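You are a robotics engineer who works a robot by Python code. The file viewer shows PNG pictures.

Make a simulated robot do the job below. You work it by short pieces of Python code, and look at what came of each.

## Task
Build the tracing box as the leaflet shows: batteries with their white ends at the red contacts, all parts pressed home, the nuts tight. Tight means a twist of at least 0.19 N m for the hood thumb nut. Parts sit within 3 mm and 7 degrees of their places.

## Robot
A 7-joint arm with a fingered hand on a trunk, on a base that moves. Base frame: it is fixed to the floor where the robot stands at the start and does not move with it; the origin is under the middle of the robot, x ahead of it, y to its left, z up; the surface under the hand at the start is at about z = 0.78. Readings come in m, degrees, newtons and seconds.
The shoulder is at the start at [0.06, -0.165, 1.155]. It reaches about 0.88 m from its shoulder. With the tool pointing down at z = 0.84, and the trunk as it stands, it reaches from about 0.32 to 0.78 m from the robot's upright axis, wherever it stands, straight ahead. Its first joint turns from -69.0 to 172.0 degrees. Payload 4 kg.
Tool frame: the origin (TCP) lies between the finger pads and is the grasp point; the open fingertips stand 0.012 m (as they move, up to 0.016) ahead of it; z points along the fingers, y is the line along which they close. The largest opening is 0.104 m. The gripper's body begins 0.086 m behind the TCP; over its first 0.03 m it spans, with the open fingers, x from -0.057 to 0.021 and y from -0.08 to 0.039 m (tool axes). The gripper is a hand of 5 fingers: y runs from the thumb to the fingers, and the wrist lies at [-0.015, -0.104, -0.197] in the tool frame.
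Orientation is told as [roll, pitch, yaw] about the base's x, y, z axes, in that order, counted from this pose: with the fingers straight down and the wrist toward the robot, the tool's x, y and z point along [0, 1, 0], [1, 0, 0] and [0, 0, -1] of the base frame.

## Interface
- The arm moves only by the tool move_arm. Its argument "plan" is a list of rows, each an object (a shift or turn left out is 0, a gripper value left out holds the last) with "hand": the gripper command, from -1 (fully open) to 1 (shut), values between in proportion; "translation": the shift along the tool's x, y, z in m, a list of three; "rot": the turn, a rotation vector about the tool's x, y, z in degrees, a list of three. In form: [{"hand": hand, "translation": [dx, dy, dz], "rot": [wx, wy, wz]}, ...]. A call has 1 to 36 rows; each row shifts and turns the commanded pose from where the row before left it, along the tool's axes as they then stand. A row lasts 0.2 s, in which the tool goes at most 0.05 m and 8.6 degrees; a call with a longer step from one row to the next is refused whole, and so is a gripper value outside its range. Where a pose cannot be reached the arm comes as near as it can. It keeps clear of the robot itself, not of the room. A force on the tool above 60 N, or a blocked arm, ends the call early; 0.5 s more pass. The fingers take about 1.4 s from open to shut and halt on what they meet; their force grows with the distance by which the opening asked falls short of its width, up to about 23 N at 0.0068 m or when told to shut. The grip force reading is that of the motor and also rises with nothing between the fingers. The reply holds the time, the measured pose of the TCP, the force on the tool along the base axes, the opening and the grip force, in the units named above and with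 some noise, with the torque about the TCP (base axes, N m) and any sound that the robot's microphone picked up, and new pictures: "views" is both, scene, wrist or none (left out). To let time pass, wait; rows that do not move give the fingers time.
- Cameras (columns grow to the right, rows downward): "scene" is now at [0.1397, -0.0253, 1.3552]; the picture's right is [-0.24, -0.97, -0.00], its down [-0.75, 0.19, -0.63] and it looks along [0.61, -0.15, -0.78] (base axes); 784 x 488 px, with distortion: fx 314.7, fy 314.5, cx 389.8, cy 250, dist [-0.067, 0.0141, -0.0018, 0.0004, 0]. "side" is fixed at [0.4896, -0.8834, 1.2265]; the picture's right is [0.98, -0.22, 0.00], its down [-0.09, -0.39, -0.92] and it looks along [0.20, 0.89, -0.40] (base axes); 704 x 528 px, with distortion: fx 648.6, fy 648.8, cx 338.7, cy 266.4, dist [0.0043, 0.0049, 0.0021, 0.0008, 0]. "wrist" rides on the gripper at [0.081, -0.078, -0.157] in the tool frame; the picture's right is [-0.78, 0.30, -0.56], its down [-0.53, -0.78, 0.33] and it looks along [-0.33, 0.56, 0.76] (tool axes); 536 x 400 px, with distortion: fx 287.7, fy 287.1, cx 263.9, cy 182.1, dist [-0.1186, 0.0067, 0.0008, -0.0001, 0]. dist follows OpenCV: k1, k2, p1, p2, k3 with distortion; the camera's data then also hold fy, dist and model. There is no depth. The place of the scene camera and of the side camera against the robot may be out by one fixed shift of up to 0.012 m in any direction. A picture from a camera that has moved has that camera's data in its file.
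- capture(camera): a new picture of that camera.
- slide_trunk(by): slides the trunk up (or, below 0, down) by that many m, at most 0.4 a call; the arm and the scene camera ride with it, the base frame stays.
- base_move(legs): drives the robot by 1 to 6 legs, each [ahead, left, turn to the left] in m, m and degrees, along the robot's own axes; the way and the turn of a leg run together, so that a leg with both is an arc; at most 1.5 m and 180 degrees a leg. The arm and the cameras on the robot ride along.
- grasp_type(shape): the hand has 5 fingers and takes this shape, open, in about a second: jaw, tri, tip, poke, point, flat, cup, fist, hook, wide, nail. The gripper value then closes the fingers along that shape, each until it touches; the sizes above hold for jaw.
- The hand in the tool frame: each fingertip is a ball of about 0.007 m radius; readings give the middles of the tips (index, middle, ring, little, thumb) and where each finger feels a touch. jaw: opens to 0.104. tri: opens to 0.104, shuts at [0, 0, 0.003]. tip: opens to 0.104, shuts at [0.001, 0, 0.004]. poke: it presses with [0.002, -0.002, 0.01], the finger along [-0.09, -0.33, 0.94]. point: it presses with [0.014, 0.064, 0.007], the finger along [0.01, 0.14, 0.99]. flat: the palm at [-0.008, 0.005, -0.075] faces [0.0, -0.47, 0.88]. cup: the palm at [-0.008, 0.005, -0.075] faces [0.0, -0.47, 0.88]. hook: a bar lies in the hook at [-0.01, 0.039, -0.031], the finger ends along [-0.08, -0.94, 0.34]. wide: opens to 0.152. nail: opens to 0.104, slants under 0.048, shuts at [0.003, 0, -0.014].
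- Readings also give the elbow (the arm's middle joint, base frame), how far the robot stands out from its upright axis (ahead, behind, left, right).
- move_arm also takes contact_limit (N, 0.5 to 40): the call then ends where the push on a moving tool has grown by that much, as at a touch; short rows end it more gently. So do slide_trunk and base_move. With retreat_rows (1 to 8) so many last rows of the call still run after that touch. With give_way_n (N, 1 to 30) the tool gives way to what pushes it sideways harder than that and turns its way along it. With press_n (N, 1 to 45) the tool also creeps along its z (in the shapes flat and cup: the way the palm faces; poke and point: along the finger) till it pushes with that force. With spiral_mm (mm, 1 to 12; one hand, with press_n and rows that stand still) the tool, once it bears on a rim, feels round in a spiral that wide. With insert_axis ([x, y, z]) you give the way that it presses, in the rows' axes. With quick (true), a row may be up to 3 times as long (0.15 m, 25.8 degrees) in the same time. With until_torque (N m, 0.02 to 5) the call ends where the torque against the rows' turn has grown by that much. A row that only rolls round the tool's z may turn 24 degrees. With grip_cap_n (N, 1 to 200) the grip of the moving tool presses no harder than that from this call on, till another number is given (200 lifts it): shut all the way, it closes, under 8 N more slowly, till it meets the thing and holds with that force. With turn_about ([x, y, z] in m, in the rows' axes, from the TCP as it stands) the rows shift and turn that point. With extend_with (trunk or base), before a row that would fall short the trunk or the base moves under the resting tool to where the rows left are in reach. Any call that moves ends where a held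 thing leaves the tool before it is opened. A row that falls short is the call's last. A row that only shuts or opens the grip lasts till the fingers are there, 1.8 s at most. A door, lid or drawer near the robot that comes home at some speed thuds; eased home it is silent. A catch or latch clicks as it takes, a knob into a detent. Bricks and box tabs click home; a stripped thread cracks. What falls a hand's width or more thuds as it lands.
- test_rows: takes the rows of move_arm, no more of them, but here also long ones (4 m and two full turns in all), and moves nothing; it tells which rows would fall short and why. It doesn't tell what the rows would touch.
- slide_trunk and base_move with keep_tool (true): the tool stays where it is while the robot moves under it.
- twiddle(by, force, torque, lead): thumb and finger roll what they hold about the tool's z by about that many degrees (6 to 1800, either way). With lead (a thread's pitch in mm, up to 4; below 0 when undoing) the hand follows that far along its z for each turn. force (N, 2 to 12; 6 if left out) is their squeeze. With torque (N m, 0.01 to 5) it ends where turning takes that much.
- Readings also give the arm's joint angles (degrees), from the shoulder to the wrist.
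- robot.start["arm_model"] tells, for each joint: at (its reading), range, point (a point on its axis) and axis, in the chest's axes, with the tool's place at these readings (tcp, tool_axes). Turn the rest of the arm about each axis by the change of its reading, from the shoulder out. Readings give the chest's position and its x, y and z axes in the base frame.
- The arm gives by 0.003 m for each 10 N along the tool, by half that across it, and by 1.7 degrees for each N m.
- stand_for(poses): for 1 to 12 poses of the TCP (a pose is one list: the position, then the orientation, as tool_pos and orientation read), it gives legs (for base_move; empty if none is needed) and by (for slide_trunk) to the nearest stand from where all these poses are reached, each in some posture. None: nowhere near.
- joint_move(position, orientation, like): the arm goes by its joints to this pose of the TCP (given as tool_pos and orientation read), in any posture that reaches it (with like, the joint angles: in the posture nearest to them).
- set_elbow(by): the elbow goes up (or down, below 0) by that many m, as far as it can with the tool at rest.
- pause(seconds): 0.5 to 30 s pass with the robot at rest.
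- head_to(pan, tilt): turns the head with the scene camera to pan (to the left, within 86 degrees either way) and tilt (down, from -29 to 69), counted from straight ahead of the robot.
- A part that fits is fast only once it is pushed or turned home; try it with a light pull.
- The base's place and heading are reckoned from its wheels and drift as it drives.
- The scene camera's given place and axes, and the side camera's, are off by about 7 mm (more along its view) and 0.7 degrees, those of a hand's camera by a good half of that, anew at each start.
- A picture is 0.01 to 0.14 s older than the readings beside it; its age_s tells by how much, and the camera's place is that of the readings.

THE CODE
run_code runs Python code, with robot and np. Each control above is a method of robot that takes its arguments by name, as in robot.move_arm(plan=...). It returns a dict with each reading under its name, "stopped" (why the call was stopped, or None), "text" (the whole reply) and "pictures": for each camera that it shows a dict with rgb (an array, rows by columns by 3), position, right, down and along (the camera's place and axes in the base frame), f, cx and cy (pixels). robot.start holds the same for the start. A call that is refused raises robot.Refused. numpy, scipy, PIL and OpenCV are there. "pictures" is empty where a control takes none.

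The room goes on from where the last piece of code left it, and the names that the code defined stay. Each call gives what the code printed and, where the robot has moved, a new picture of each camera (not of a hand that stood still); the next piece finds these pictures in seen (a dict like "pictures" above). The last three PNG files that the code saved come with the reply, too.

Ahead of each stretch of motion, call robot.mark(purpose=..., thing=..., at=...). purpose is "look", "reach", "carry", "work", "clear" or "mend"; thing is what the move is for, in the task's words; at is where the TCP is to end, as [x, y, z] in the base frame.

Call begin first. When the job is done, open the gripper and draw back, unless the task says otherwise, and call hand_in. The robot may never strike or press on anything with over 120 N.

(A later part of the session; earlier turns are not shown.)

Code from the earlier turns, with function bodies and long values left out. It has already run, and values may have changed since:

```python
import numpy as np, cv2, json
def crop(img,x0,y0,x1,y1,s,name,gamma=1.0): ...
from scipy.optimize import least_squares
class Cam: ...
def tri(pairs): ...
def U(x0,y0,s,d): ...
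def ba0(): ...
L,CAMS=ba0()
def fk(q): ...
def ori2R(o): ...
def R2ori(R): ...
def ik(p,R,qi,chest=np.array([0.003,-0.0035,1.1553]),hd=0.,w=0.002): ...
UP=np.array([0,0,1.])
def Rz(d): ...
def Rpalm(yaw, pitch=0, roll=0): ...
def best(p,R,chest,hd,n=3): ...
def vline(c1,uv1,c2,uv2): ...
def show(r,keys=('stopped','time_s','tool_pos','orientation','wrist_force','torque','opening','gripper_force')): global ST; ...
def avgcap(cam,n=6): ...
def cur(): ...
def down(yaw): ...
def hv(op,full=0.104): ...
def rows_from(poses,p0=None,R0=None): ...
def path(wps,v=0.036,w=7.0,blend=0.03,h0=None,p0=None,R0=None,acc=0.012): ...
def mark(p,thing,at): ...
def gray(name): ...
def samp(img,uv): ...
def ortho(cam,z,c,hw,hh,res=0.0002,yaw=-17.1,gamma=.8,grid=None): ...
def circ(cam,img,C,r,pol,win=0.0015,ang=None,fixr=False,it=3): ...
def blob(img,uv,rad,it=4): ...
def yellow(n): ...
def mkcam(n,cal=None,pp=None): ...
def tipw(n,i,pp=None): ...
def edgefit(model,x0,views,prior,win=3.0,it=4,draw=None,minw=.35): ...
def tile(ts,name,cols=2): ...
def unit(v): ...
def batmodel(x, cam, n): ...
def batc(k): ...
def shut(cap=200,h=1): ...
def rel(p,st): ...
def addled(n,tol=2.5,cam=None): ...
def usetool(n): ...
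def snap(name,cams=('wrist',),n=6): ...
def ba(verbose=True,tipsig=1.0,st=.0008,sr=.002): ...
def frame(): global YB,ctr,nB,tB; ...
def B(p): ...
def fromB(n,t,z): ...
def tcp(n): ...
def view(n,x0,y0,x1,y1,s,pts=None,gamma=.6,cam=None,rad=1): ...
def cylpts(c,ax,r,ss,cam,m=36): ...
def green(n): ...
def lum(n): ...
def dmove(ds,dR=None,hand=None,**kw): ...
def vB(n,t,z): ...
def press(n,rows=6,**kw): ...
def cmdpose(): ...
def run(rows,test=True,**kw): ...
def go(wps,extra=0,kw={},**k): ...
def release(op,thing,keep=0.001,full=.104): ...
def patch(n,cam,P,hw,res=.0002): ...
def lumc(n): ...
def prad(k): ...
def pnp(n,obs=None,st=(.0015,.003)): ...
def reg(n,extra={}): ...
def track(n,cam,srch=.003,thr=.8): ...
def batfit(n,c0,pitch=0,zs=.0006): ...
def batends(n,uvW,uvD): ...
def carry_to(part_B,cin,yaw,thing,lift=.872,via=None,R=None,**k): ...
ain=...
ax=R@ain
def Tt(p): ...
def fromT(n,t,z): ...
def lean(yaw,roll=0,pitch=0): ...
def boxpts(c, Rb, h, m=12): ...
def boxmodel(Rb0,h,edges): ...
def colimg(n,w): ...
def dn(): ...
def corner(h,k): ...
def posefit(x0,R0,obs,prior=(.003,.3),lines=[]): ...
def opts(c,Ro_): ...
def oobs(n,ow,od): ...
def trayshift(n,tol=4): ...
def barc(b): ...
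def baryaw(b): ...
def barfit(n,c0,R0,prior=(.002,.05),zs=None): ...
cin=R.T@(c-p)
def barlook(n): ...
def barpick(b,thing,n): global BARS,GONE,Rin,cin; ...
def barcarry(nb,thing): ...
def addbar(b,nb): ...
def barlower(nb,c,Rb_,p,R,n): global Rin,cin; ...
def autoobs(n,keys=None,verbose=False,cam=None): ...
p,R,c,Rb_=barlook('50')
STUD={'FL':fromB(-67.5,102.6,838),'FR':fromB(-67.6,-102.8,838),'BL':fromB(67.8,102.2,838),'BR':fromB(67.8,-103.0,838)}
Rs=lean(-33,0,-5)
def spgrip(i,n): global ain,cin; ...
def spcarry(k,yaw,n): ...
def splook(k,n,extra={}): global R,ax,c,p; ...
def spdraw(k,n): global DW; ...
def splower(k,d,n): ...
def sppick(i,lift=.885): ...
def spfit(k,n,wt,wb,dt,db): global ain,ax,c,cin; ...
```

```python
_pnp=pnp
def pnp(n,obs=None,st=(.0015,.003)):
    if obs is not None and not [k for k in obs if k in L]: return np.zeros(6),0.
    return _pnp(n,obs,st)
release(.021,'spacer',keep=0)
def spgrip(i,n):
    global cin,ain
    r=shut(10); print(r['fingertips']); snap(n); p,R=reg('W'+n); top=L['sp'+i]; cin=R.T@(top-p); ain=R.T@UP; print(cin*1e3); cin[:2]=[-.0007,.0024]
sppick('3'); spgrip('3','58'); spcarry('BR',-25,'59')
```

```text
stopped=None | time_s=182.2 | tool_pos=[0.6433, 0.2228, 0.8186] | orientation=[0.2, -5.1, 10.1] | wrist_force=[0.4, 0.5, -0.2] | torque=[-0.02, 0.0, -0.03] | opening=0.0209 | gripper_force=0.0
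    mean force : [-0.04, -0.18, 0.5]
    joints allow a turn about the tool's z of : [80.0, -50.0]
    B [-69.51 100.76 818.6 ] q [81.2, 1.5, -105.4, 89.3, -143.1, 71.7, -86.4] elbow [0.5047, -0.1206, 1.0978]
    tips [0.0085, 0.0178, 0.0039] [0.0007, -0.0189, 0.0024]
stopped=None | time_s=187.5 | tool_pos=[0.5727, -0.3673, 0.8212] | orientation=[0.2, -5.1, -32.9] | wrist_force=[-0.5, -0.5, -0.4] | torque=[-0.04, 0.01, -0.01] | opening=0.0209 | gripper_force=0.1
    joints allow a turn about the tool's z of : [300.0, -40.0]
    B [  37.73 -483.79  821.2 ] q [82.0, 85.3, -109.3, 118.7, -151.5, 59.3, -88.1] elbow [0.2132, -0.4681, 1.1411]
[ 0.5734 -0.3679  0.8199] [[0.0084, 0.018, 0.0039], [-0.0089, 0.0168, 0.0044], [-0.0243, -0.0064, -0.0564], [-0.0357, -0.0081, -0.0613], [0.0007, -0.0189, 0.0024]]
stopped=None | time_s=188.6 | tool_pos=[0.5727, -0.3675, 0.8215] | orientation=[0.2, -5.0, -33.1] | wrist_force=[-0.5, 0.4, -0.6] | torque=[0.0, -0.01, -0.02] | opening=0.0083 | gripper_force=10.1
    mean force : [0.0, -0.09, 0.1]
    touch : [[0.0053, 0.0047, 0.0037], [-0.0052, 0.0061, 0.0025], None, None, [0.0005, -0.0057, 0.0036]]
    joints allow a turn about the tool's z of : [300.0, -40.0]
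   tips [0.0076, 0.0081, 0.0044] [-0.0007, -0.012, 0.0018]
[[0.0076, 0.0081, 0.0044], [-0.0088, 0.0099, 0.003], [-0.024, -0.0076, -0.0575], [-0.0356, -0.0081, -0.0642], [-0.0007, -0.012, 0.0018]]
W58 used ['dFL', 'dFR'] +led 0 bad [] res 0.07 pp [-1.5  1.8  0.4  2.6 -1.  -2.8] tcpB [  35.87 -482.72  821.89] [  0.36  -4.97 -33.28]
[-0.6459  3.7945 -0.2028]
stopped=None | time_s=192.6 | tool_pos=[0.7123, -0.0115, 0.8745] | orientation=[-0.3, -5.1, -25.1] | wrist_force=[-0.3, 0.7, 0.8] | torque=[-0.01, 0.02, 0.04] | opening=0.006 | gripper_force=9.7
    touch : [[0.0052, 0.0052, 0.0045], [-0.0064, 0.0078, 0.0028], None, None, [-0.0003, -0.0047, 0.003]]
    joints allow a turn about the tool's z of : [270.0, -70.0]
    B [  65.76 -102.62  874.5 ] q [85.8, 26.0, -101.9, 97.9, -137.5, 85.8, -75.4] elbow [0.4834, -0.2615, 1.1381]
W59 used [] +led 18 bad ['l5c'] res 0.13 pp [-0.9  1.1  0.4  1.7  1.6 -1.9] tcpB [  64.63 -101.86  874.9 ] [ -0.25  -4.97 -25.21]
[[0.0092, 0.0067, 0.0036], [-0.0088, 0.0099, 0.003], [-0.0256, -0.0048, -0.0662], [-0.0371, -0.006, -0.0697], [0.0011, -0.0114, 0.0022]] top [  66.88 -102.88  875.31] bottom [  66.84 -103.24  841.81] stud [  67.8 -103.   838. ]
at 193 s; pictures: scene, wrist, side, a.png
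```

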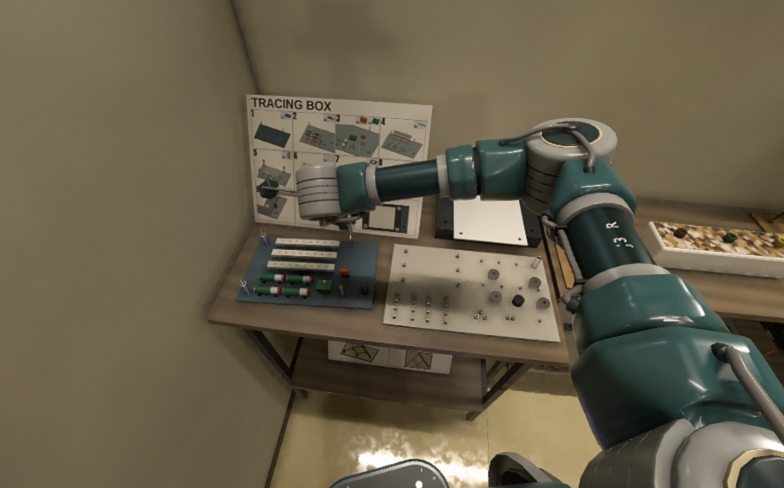

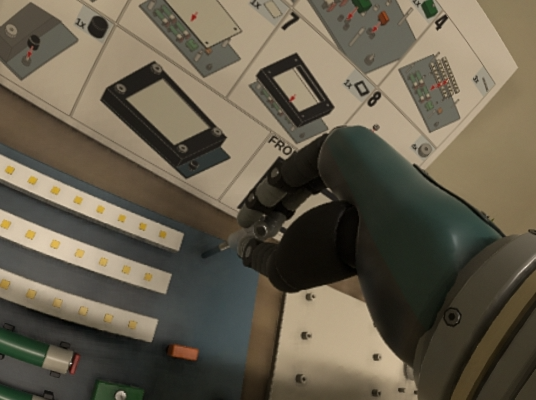

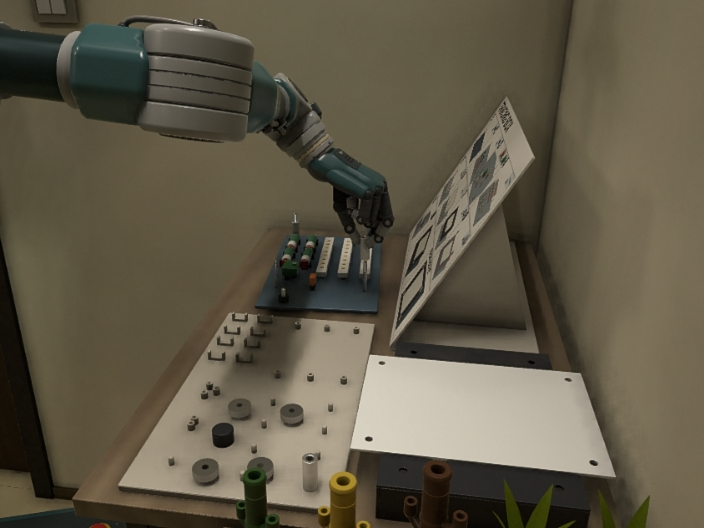

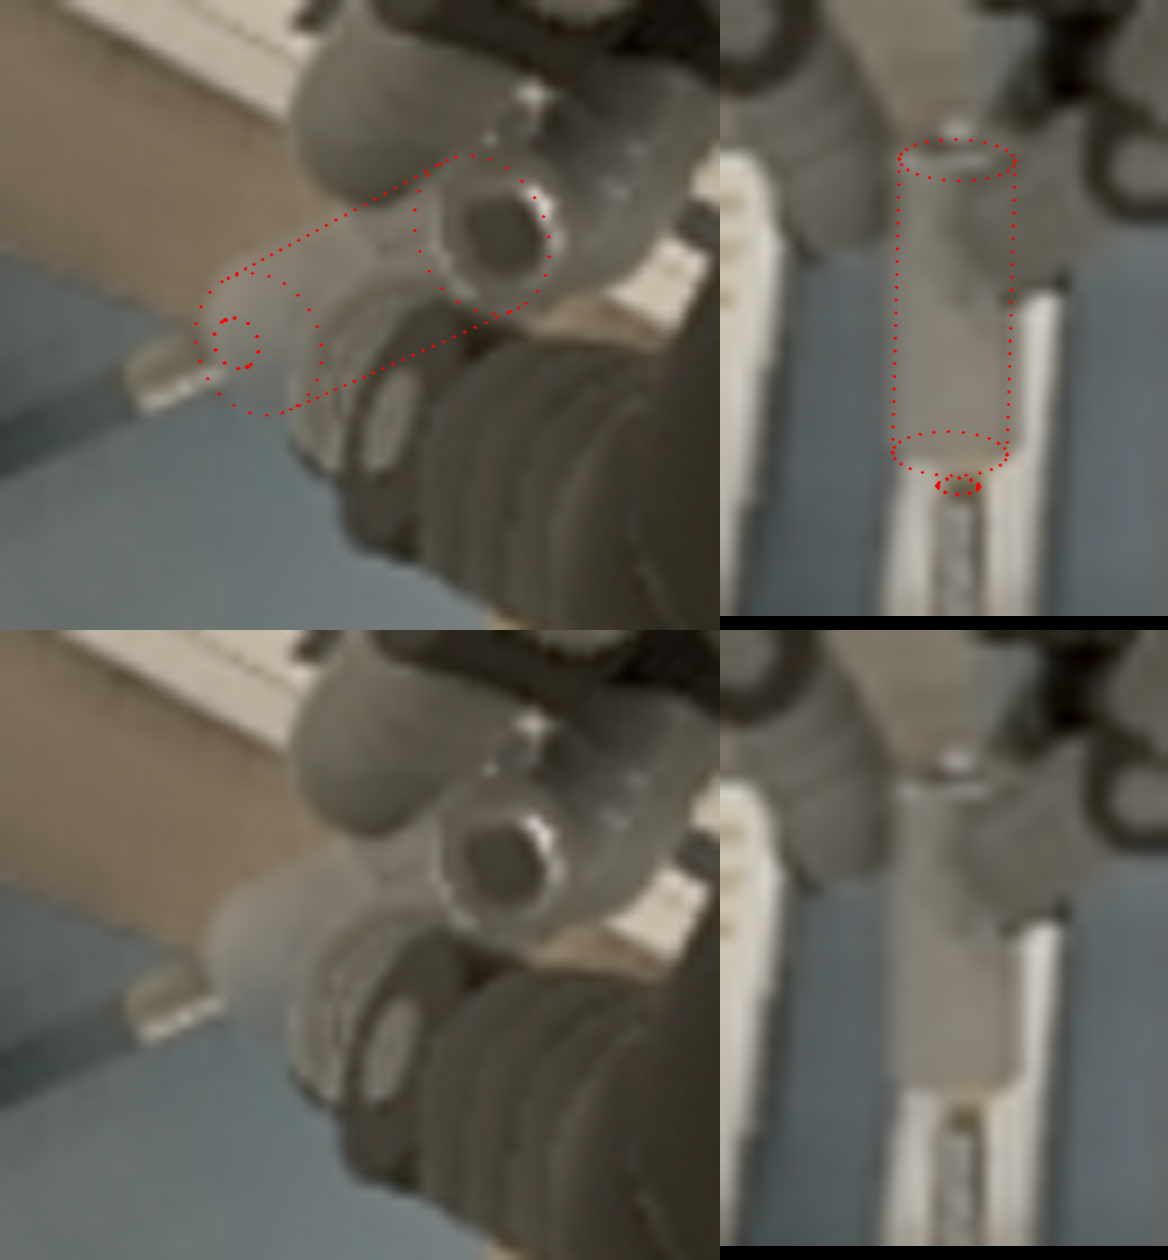

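```python
import inspect
r=spfit('BR','59',(502,232),(267,341),(234,152),(236,445))
print(r)
```

```text
[-0.3  0.4  0.2 -0.4  1.2  0.6 -0.4  0.5] top [  67.32 -104.24  875.71] bottom [  67.35 -103.79  842.21] cin [-1.9885  3.0522 -0.5414]
None
at 193 s; pictures: a.png
```

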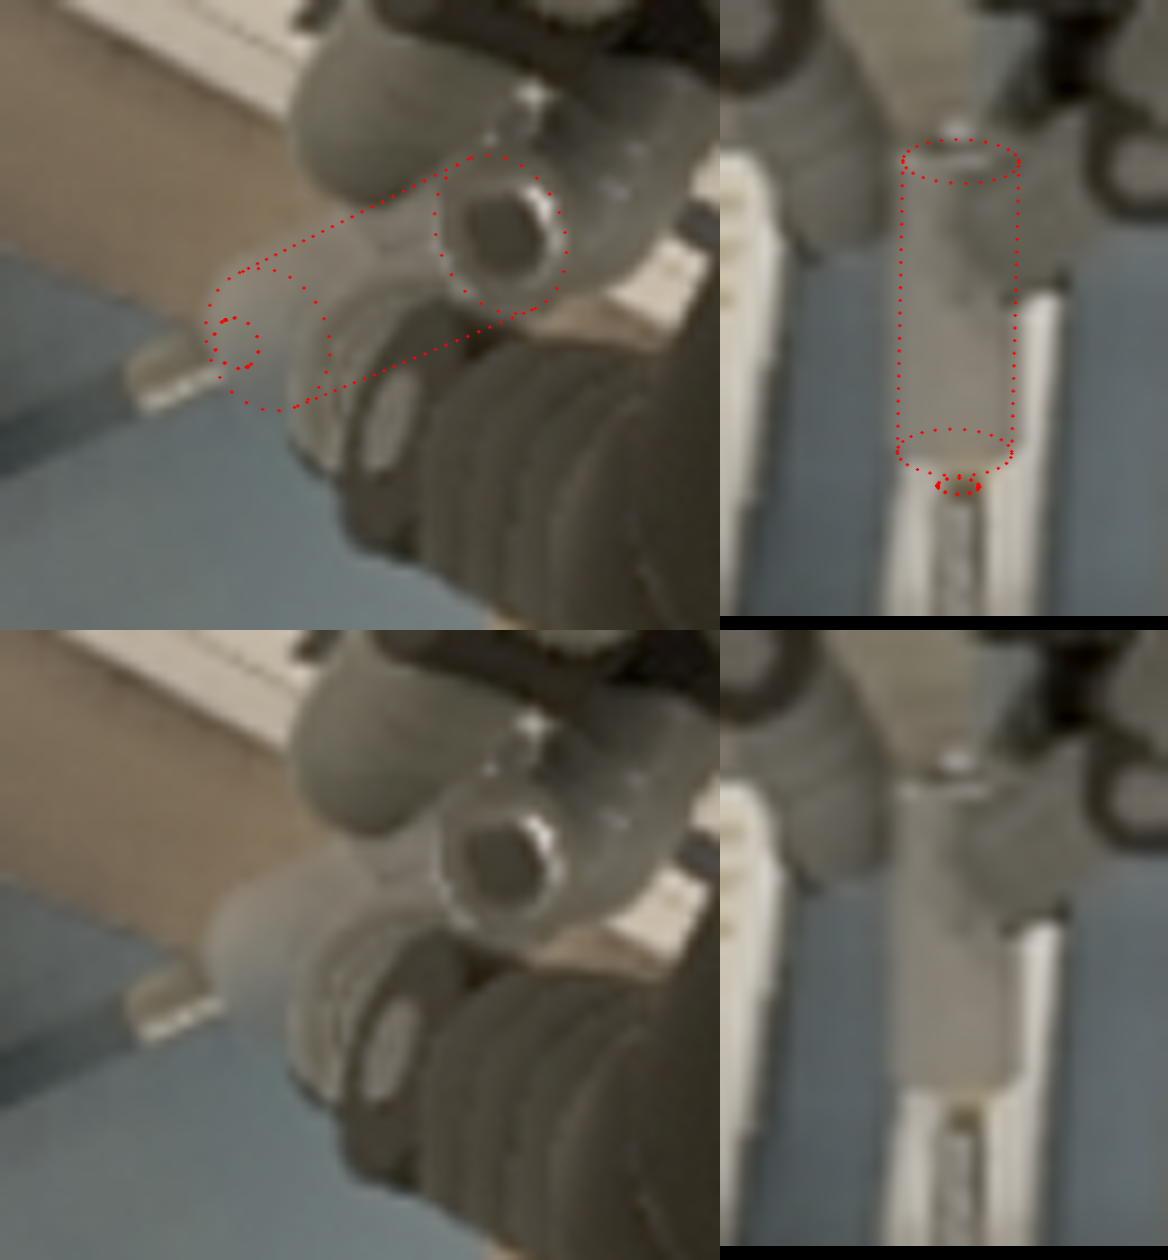

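```python
z=splower('BR',(0.5,0.8),'60')
```

```text
stopped=stopped in row 16: the force on the tool changed by as much as was asked; the commanded pose now lies on the row's line, as far along as the tool got | time_s=196.5 | tool_pos=[0.7124, -0.0104, 0.8193] | orientation=[-0.3, -5.1, -25.1] | wrist_force=[-0.5, -0.5, -0.2] | torque=[0.0, -0.01, 0.02] | opening=0.0066 | gripper_force=10.1
    touch : [[0.0055, 0.0051, 0.0024], [-0.0059, 0.0066, 0.0031], None, None, [-0.0002, -0.0048, 0.0033]]
    joints allow a turn about the tool's z of : [130.0, -70.0]
    stopped in row 16 : the force on the tool changed by as much as was asked; the commanded pose now lies on the row's line, as far along as the tool got
    B [  65.53 -101.54  819.3 ] tips [0.0092, 0.0067, 0.0036] [-0.0003, -0.0108, 0.0017]
W60 used [] +led 8 bad [] res 0.07 pp [ 0.4  0.6  0.4  0.9 -0.  -2. ] tcpB [  65.76 -100.8   819.65] [ -0.25  -5.08 -25.22]
top now [  68.44 -103.19  820.47]
at 196 s; pictures: scene, wrist, side, a.png
```

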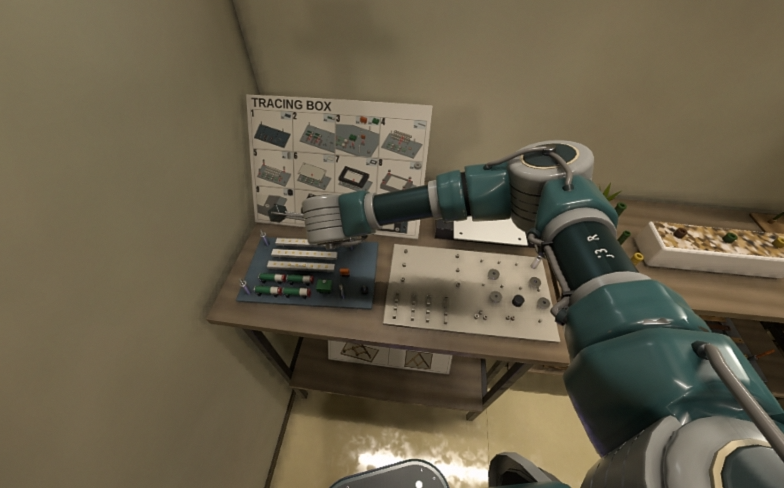

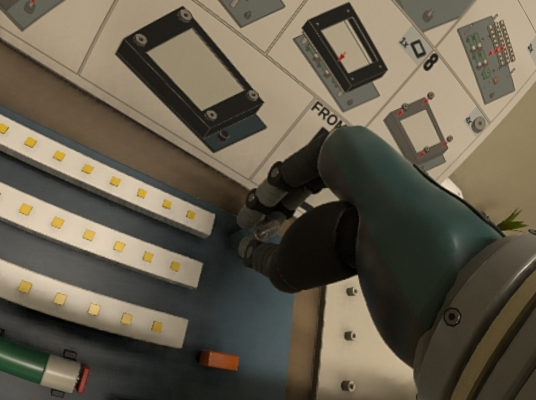

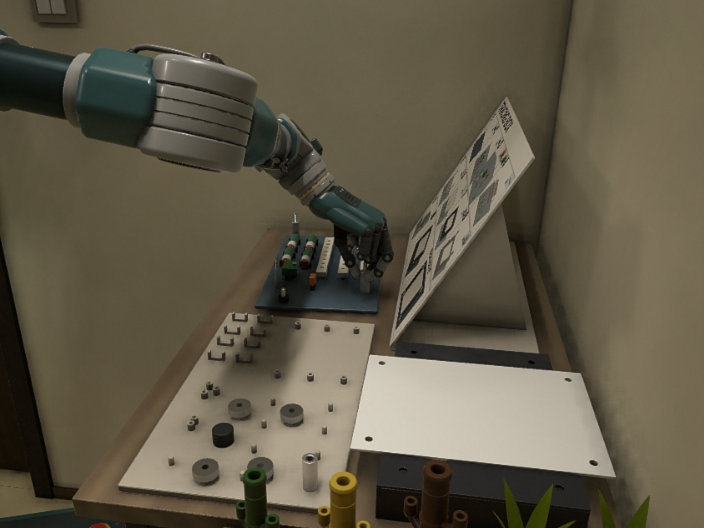

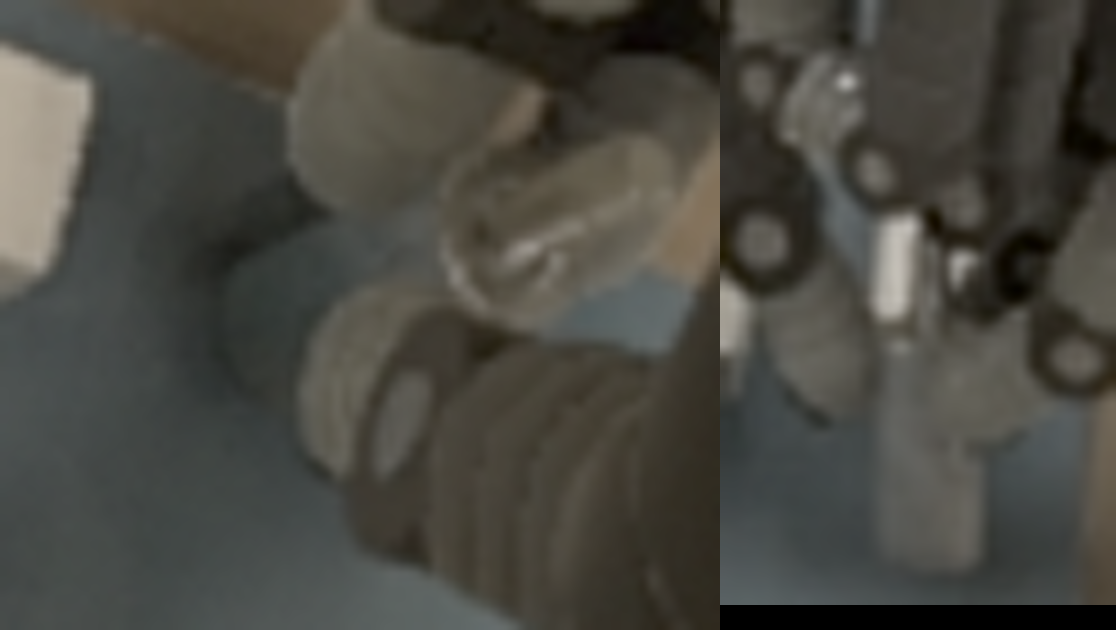

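```python
release(.021,'spacer',keep=0)
sppick('4')
snap('61a',('wrist','side')); p,R=reg('W61a'); print('sp4 in tool',(R.T@(L['sp4']-p))*1e3)
u,v=mkcam('D61a').proj(L['sp4'])[0].astype(int)
tile([view('W61a',205,195,295,275,8,pts=cylpts(L['sp4'],UP,.0058,.0335) if False else None),view('D61a',u-35,v-35,u+35,v+45,8)],'a.png')
```

```text
stopped=None | time_s=198.0 | tool_pos=[0.7123, -0.0102, 0.8194] | orientation=[-0.3, -5.1, -25.1] | wrist_force=[-0.3, 0.7, 0.2] | torque=[0.0, -0.01, 0.02] | opening=0.0226 | gripper_force=0.0
    mean force : [0.11, -0.38, 0.21]
    joints allow a turn about the tool's z of : [130.0, -70.0]
    B [  65.37 -101.37  819.4 ] q [80.9, 24.3, -104.8, 93.8, -142.3, 81.8, -72.8] elbow [0.482, -0.2542, 1.1095]
    tips [0.0076, 0.0164, 0.0036] [0.0, -0.0176, 0.0016]
stopped=None | time_s=202.2 | tool_pos=[0.5588, -0.4054, 0.8194] | orientation=[0.0, -5.0, -32.9] | wrist_force=[0.0, 0.1, 0.3] | torque=[-0.01, -0.01, 0.0] | opening=0.0228 | gripper_force=0.0
    joints allow a turn about the tool's z of : [300.0, -30.0]
    B [  35.73 -524.3   819.4 ] q [79.5, 90.1, -107.8, 116.1, -151.1, 52.9, -92.4] elbow [0.1851, -0.4708, 1.1506]
[ 0.5591 -0.405   0.8198] [[0.0076, 0.0164, 0.0036], [-0.0091, 0.0176, 0.0037], [-0.0253, -0.0071, -0.0542], [-0.0364, -0.0082, -0.0619], [0.0, -0.0176, 0.0016]]
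W61a used ['dFL', 'dFR'] +led 0 bad ['hFR'] res 0.09 pp [-0.6  1.8  1.4  2.8 -0.6  0.8] tcpB [  34.68 -522.79  820.78] [  0.15  -4.94 -32.87]
sp4 in tool [-0.7185  2.3615 -1.3846]
at 202 s; pictures: scene, wrist, side, a.png
```

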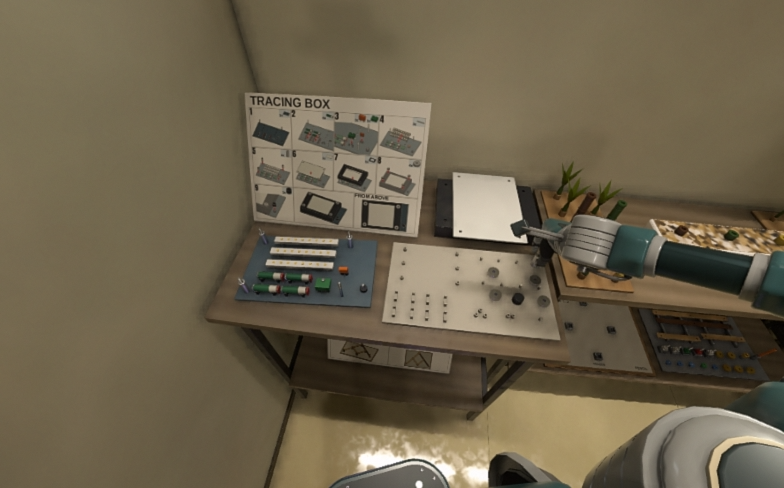

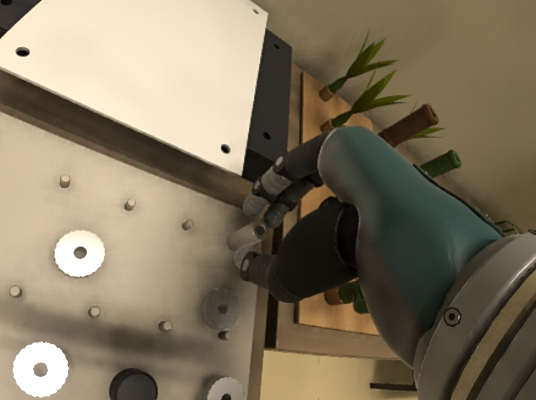

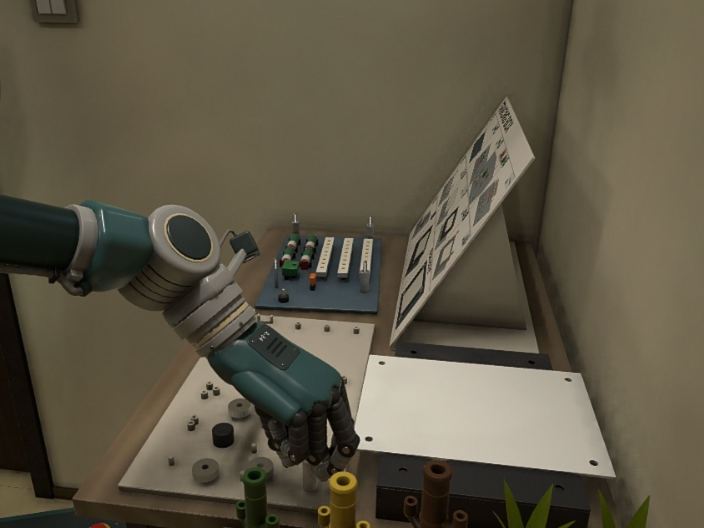

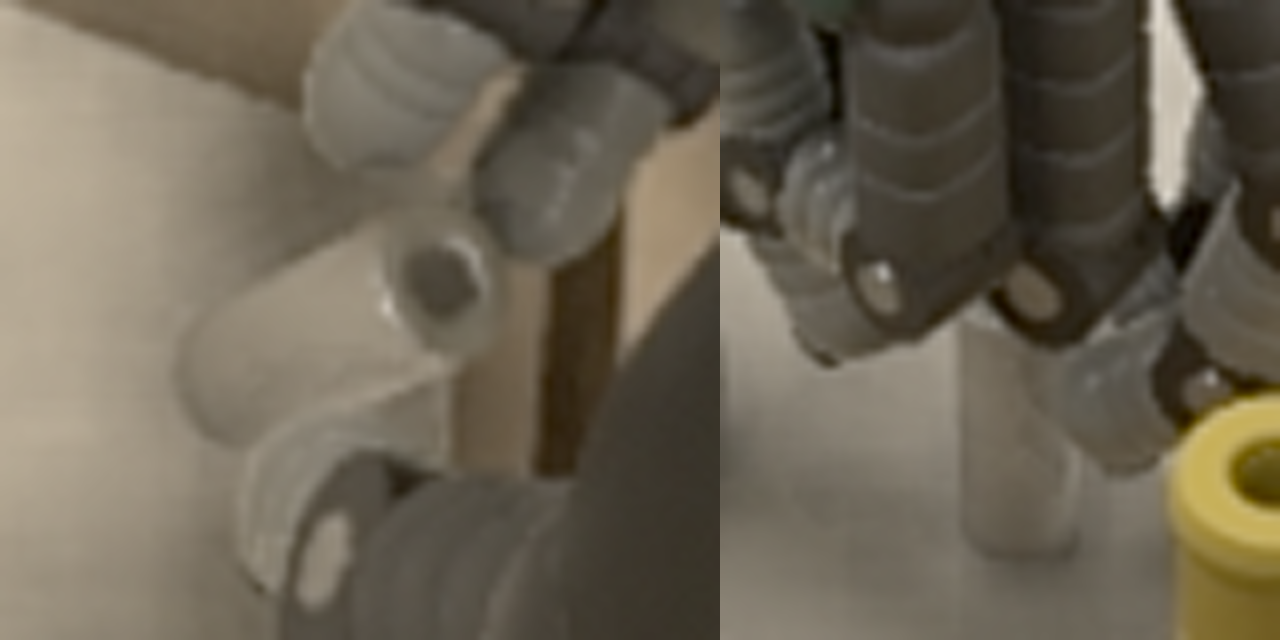

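```python
spgrip('4','61'); spcarry('FR',-25,'62')
```

```text
stopped=None | time_s=203.7 | tool_pos=[0.5588, -0.4051, 0.8195] | orientation=[0.1, -4.9, -32.9] | wrist_force=[-0.2, -0.2, -0.5] | torque=[-0.01, -0.01, 0.02] | opening=0.0079 | gripper_force=7.6
    mean force : [0.04, -0.12, 0.11]
    touch : [[0.0046, 0.0054, 0.0039], [-0.0055, 0.0056, 0.0038], None, None, [-0.0002, -0.0065, 0.002]]
    joints allow a turn about the tool's z of : [300.0, -30.0]
   tips [0.01, 0.0088, 0.0044] [-0.0002, -0.0117, 0.0023]
[[0.01, 0.0088, 0.0044], [-0.0074, 0.0089, 0.004], [-0.0248, -0.0065, -0.0597], [-0.0359, -0.0073, -0.0662], [-0.0002, -0.0117, 0.0023]]
W61 used ['dFL', 'dFR'] +led 0 bad [] res 0.04 pp [-1.1  1.7  1.5  1.1 -0.7  0. ] tcpB [  34.05 -522.72  821.  ] [  0.18  -4.9  -32.9 ]
[-0.6147  2.9644 -1.108 ]
stopped=None | time_s=207.9 | tool_pos=[0.5838, 0.0305, 0.8766] | orientation=[0.2, -4.7, -25.1] | wrist_force=[-0.2, 0.9, 0.6] | torque=[-0.02, 0.01, -0.02] | opening=0.008 | gripper_force=10.2
    touch : [[0.0061, 0.0051, 0.0024], [-0.0061, 0.0047, 0.0027], None, None, [0.0, -0.0061, 0.0017]]
    joints allow a turn about the tool's z of : [260.0, -90.0]
    B [ -69.42 -100.53  876.6 ] q [89.2, 22.0, -106.7, 119.2, -133.6, 99.8, -55.0] elbow [0.4926, -0.2394, 1.1471]
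W62 used [] +led 24 bad [] res 0.13 pp [-0.4 -0.3  0.5  1.3  1.5 -0.3] tcpB [ -69.68 -100.93  877.12] [  0.23  -4.59 -25.12]
[[0.0087, 0.0082, 0.0031], [-0.009, 0.0089, 0.0036], [-0.0249, -0.0044, -0.0662], [-0.0369, -0.0047, -0.0709], [-0.0003, -0.0109, 0.002]] top [ -67.5  -101.94  878.41] bottom [ -67.67 -101.89  844.91] stud [ -67.6 -102.8  838. ]
at 208 s; pictures: scene, wrist, side, a.png
```

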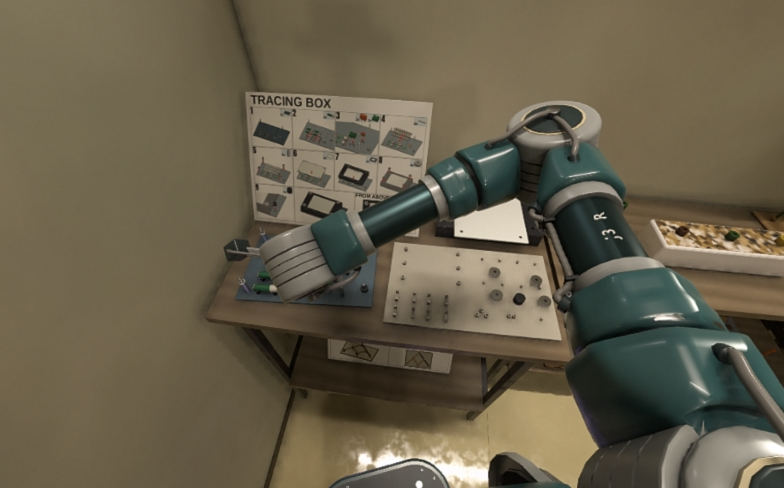

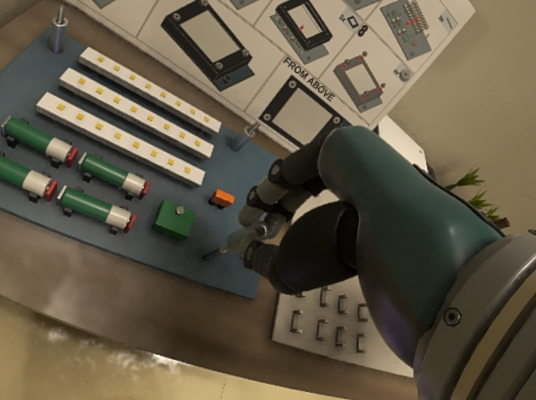

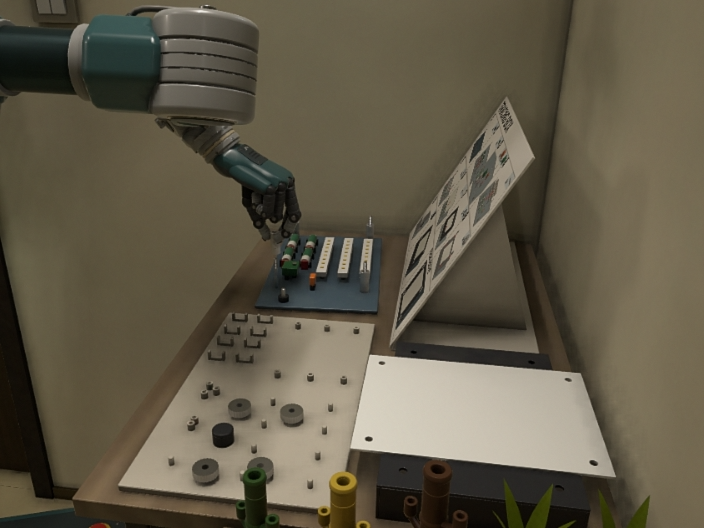

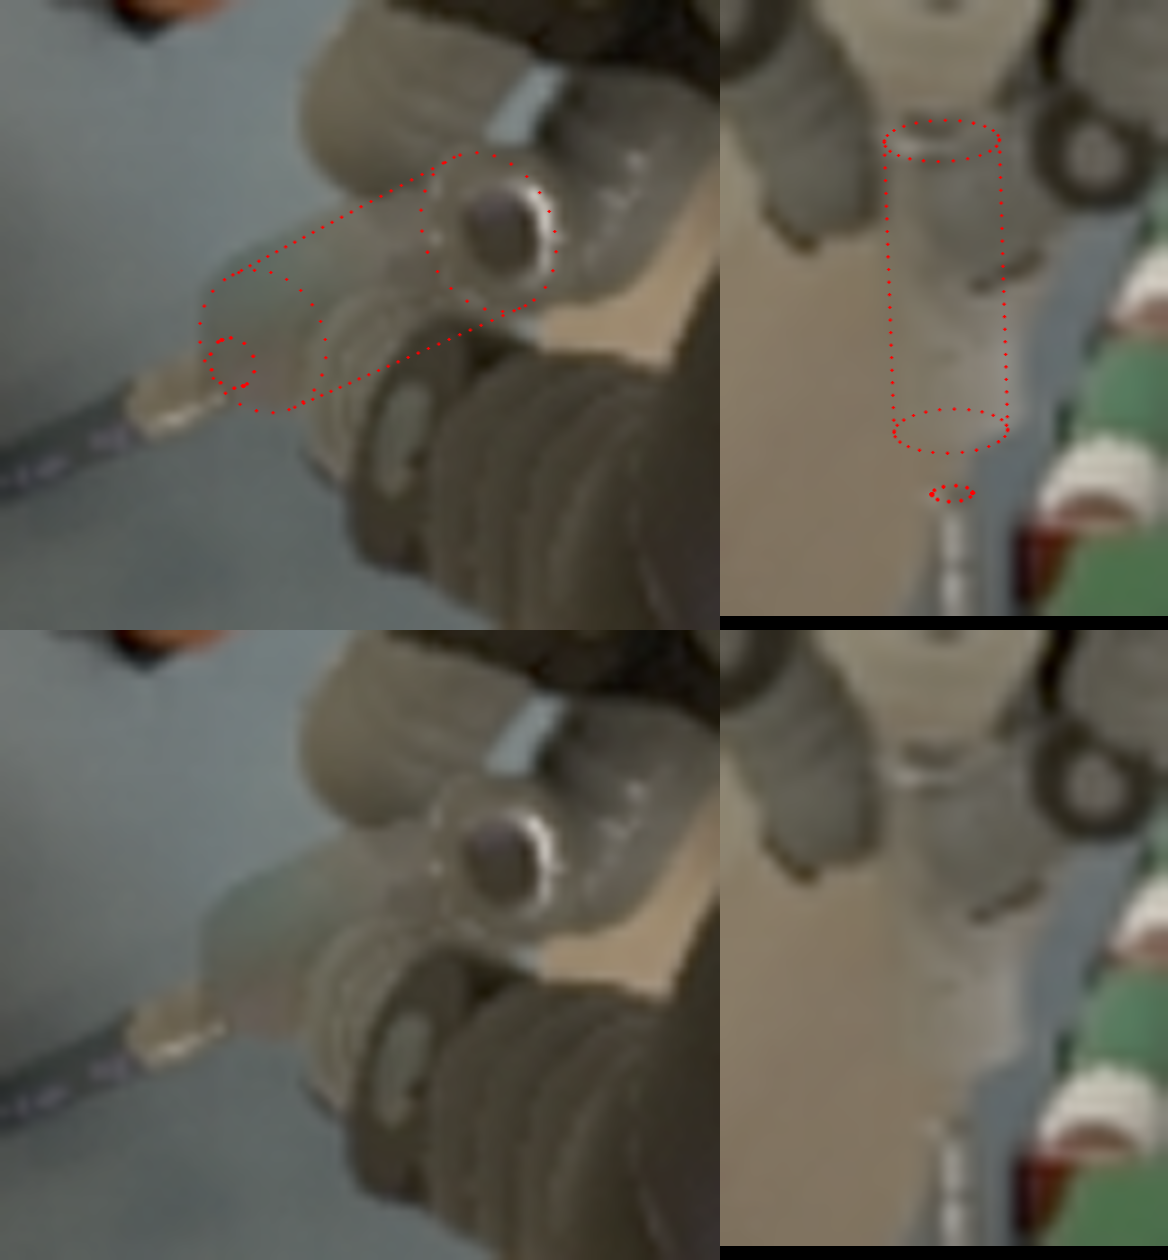

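```python
spfit('FR','62',(497,231),(264,339),(226,137),(237,428))
d=(B(STUD['FR'])-B(c-ax*.0335))[:2]; print(d)
assert np.abs(d).max()<2.5
r=dmove([vB(d[0],d[1],-2)]+[vB(0,0,-2)]*4+[vB(0,0,-5)]*9+[vB(0,0,-2)]*3,contact_limit=2.5)
snap('63',('wrist','side')); p,R=reg('W63'); print('top now',B(p+R@cin))
u,v=mkcam('D63').proj(STUD['FR'])[0].astype(int); tile([view('W63',205,205,285,275,9),view('D63',u-18,v-20,u+18,v+35,11)],'a.png')
```

```text
[-0.1 -0.2  0.3 -0.6 -0.5  0.4 -0.6  0.3] top [ -67.18 -102.62  878.36] bottom [ -67.2  -102.02  844.86] cin [-1.3265  2.7977 -1.0223]
[-0.4  -0.78]
stopped=stopped in row 17: the force on the tool changed by as much as was asked; the commanded pose now lies on the row's line, as far along as the tool got | time_s=211.9 | tool_pos=[0.584, 0.0289, 0.8196] | orientation=[0.2, -4.7, -25.1] | wrist_force=[0.3, -0.7, 2.5] | torque=[0.0, 0.0, 0.0] | opening=0.0084 | gripper_force=9.8
    touch : [[0.0048, 0.0053, 0.0029], [-0.0062, 0.0061, 0.0038], None, None, [-0.0003, -0.0043, 0.0024]]
    joints allow a turn about the tool's z of : [260.0, -90.0]
    stopped in row 17 : the force on the tool changed by as much as was asked; the commanded pose now lies on the row's line, as far along as the tool got
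    B [ -68.75 -102.    819.6 ] tips [0.0087, 0.0082, 0.0031] [-0.0003, -0.0109, 0.002]
W63 used ['dBL'] +led 20 bad [] res 0.12 pp [-1.5  0.4 -0.6 -0.7 -1.3  1. ] tcpB [ -70.29 -102.02  819.  ] [  0.19  -4.78 -25.05]
top now [ -67.8  -103.71  820.25]
at 212 s; pictures: scene, wrist, side, a.png
```

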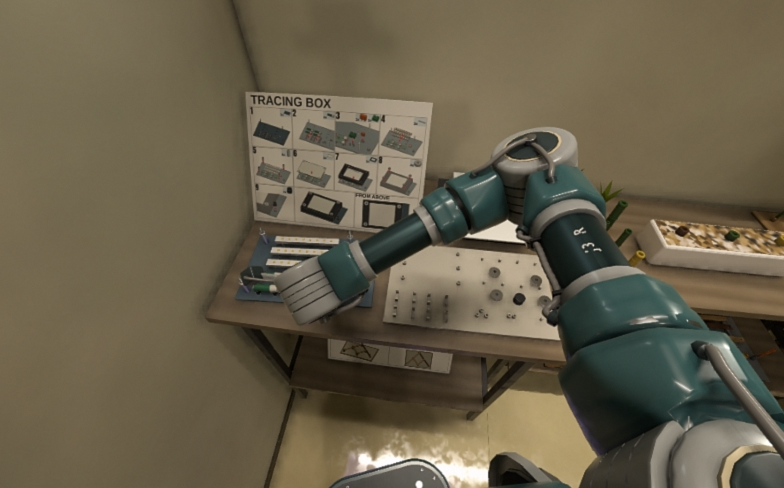

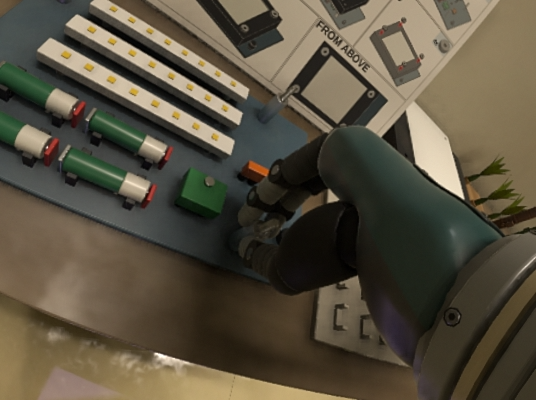

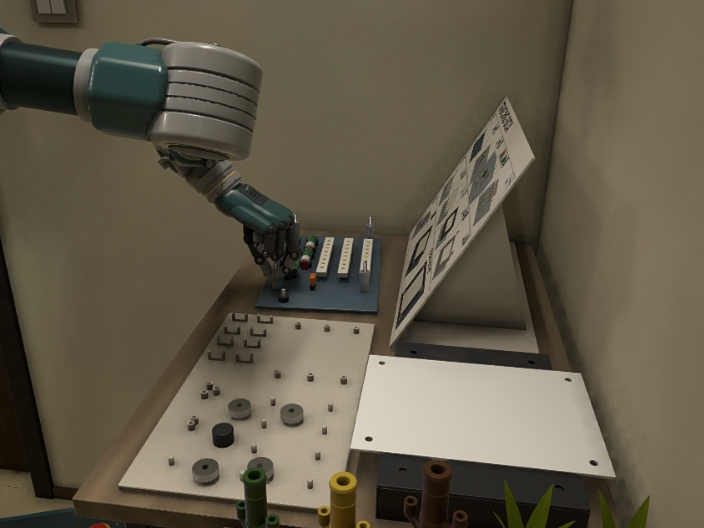

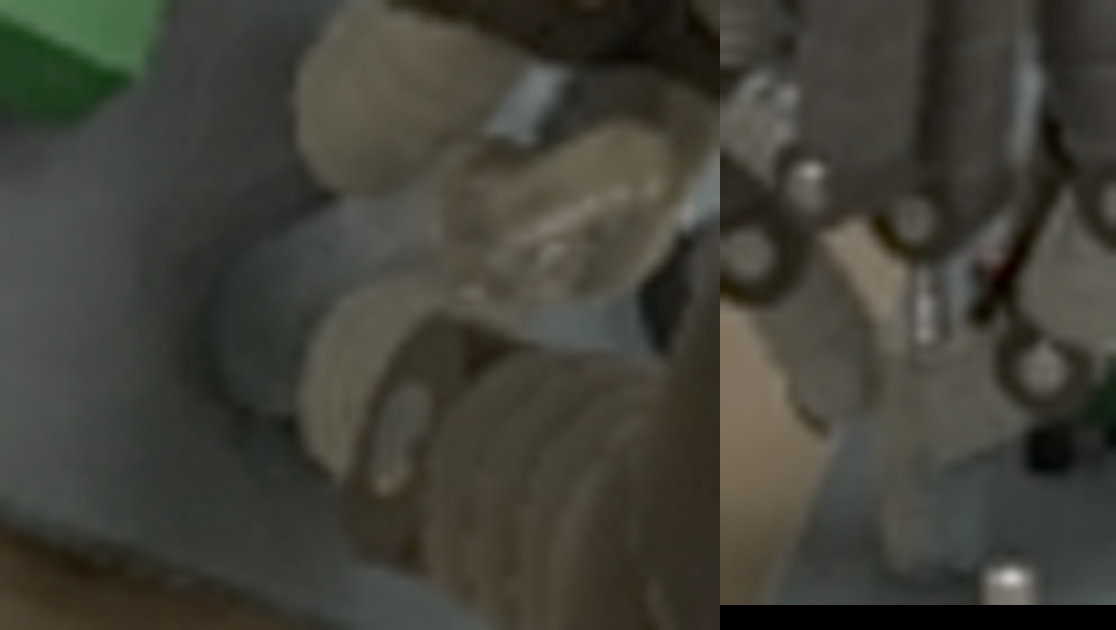

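```python
release(.024,'spacer',keep=0)
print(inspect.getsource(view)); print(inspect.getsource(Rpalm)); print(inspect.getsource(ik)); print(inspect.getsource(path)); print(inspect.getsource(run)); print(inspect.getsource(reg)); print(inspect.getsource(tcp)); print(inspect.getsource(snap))
p,R=reg('W61a')
g=[p+R@np.array([-.011,y,z]) for y in np.arange(-.05,.0601,.01) for z in np.arange(-.12,.0201,.01)]
print(mkcam('D61a').proj(p))
im=view('D61a',190,300,380,500,5,pts=np.array(g)); im.save('a.png')
```

```text
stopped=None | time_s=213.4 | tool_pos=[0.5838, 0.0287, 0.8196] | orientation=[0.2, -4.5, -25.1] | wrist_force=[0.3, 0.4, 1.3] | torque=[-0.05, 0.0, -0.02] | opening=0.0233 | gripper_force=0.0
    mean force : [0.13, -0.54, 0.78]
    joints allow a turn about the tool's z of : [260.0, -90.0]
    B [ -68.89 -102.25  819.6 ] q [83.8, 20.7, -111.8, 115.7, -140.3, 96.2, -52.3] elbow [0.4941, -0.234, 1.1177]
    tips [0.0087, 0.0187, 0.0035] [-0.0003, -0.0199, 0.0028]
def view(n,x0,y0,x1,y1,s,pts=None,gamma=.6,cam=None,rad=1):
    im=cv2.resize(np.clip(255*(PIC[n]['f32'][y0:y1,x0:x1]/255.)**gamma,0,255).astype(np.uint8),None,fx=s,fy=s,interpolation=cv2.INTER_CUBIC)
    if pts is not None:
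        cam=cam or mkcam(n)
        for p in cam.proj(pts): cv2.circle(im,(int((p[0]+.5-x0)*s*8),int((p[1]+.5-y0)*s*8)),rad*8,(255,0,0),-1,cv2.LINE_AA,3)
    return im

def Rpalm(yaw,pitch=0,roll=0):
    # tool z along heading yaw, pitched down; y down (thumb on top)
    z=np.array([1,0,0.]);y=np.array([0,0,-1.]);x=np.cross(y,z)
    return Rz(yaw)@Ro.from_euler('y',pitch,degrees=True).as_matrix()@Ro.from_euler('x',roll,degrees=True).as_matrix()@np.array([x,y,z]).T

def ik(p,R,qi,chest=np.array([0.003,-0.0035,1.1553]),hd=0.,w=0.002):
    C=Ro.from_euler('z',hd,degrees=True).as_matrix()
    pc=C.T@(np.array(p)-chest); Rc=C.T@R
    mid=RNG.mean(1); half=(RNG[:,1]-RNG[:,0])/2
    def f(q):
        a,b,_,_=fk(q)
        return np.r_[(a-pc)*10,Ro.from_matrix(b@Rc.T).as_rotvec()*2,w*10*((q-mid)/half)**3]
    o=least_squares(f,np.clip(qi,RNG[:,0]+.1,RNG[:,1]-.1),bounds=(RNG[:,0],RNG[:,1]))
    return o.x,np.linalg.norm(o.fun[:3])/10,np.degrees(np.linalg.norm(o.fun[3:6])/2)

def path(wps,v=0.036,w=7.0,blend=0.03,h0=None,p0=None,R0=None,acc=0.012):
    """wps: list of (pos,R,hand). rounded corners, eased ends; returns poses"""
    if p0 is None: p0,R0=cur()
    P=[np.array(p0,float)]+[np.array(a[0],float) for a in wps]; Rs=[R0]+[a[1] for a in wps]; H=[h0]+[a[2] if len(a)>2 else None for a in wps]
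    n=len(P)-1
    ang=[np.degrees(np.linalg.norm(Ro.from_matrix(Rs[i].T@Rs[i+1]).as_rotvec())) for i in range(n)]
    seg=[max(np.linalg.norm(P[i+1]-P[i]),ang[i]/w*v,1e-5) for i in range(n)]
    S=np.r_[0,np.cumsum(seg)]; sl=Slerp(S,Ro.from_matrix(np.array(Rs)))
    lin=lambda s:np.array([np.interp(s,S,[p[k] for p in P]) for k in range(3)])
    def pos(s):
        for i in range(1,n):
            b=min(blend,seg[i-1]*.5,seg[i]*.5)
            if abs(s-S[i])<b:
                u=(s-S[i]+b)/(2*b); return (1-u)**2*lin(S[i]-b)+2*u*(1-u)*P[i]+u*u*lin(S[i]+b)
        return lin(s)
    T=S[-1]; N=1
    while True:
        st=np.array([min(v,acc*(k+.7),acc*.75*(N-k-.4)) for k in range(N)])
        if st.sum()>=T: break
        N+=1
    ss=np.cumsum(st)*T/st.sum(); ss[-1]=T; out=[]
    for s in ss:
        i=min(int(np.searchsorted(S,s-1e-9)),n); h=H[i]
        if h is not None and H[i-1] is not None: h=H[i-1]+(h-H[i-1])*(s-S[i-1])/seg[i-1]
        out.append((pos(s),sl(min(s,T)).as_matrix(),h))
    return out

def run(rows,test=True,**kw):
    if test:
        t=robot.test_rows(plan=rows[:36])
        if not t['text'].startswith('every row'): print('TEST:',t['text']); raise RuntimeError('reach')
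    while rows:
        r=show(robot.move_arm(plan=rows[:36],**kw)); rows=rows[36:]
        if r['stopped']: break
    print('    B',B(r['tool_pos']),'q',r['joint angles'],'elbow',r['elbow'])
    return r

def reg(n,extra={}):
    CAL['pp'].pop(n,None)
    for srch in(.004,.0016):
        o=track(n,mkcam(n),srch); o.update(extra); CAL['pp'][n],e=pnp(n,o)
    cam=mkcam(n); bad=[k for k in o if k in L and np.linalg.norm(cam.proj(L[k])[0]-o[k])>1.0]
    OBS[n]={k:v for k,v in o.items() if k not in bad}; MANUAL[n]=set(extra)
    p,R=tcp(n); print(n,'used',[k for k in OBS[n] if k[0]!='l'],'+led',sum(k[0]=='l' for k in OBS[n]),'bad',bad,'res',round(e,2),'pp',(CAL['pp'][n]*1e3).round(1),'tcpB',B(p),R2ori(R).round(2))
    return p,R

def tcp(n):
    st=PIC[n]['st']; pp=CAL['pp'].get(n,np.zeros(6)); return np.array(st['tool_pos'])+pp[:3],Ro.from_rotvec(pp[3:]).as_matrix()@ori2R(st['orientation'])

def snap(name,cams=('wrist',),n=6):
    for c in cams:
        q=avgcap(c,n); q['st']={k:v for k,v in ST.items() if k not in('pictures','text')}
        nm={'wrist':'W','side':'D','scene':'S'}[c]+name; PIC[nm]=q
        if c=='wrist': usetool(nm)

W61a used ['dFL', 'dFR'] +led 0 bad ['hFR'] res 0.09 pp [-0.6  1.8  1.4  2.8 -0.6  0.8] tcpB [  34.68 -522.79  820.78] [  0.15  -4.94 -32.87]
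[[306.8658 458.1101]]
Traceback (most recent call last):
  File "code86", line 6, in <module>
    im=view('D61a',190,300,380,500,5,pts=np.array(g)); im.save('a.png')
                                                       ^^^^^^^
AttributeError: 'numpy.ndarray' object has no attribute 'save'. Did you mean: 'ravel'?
at 213 s; pictures: scene, wrist, side
```

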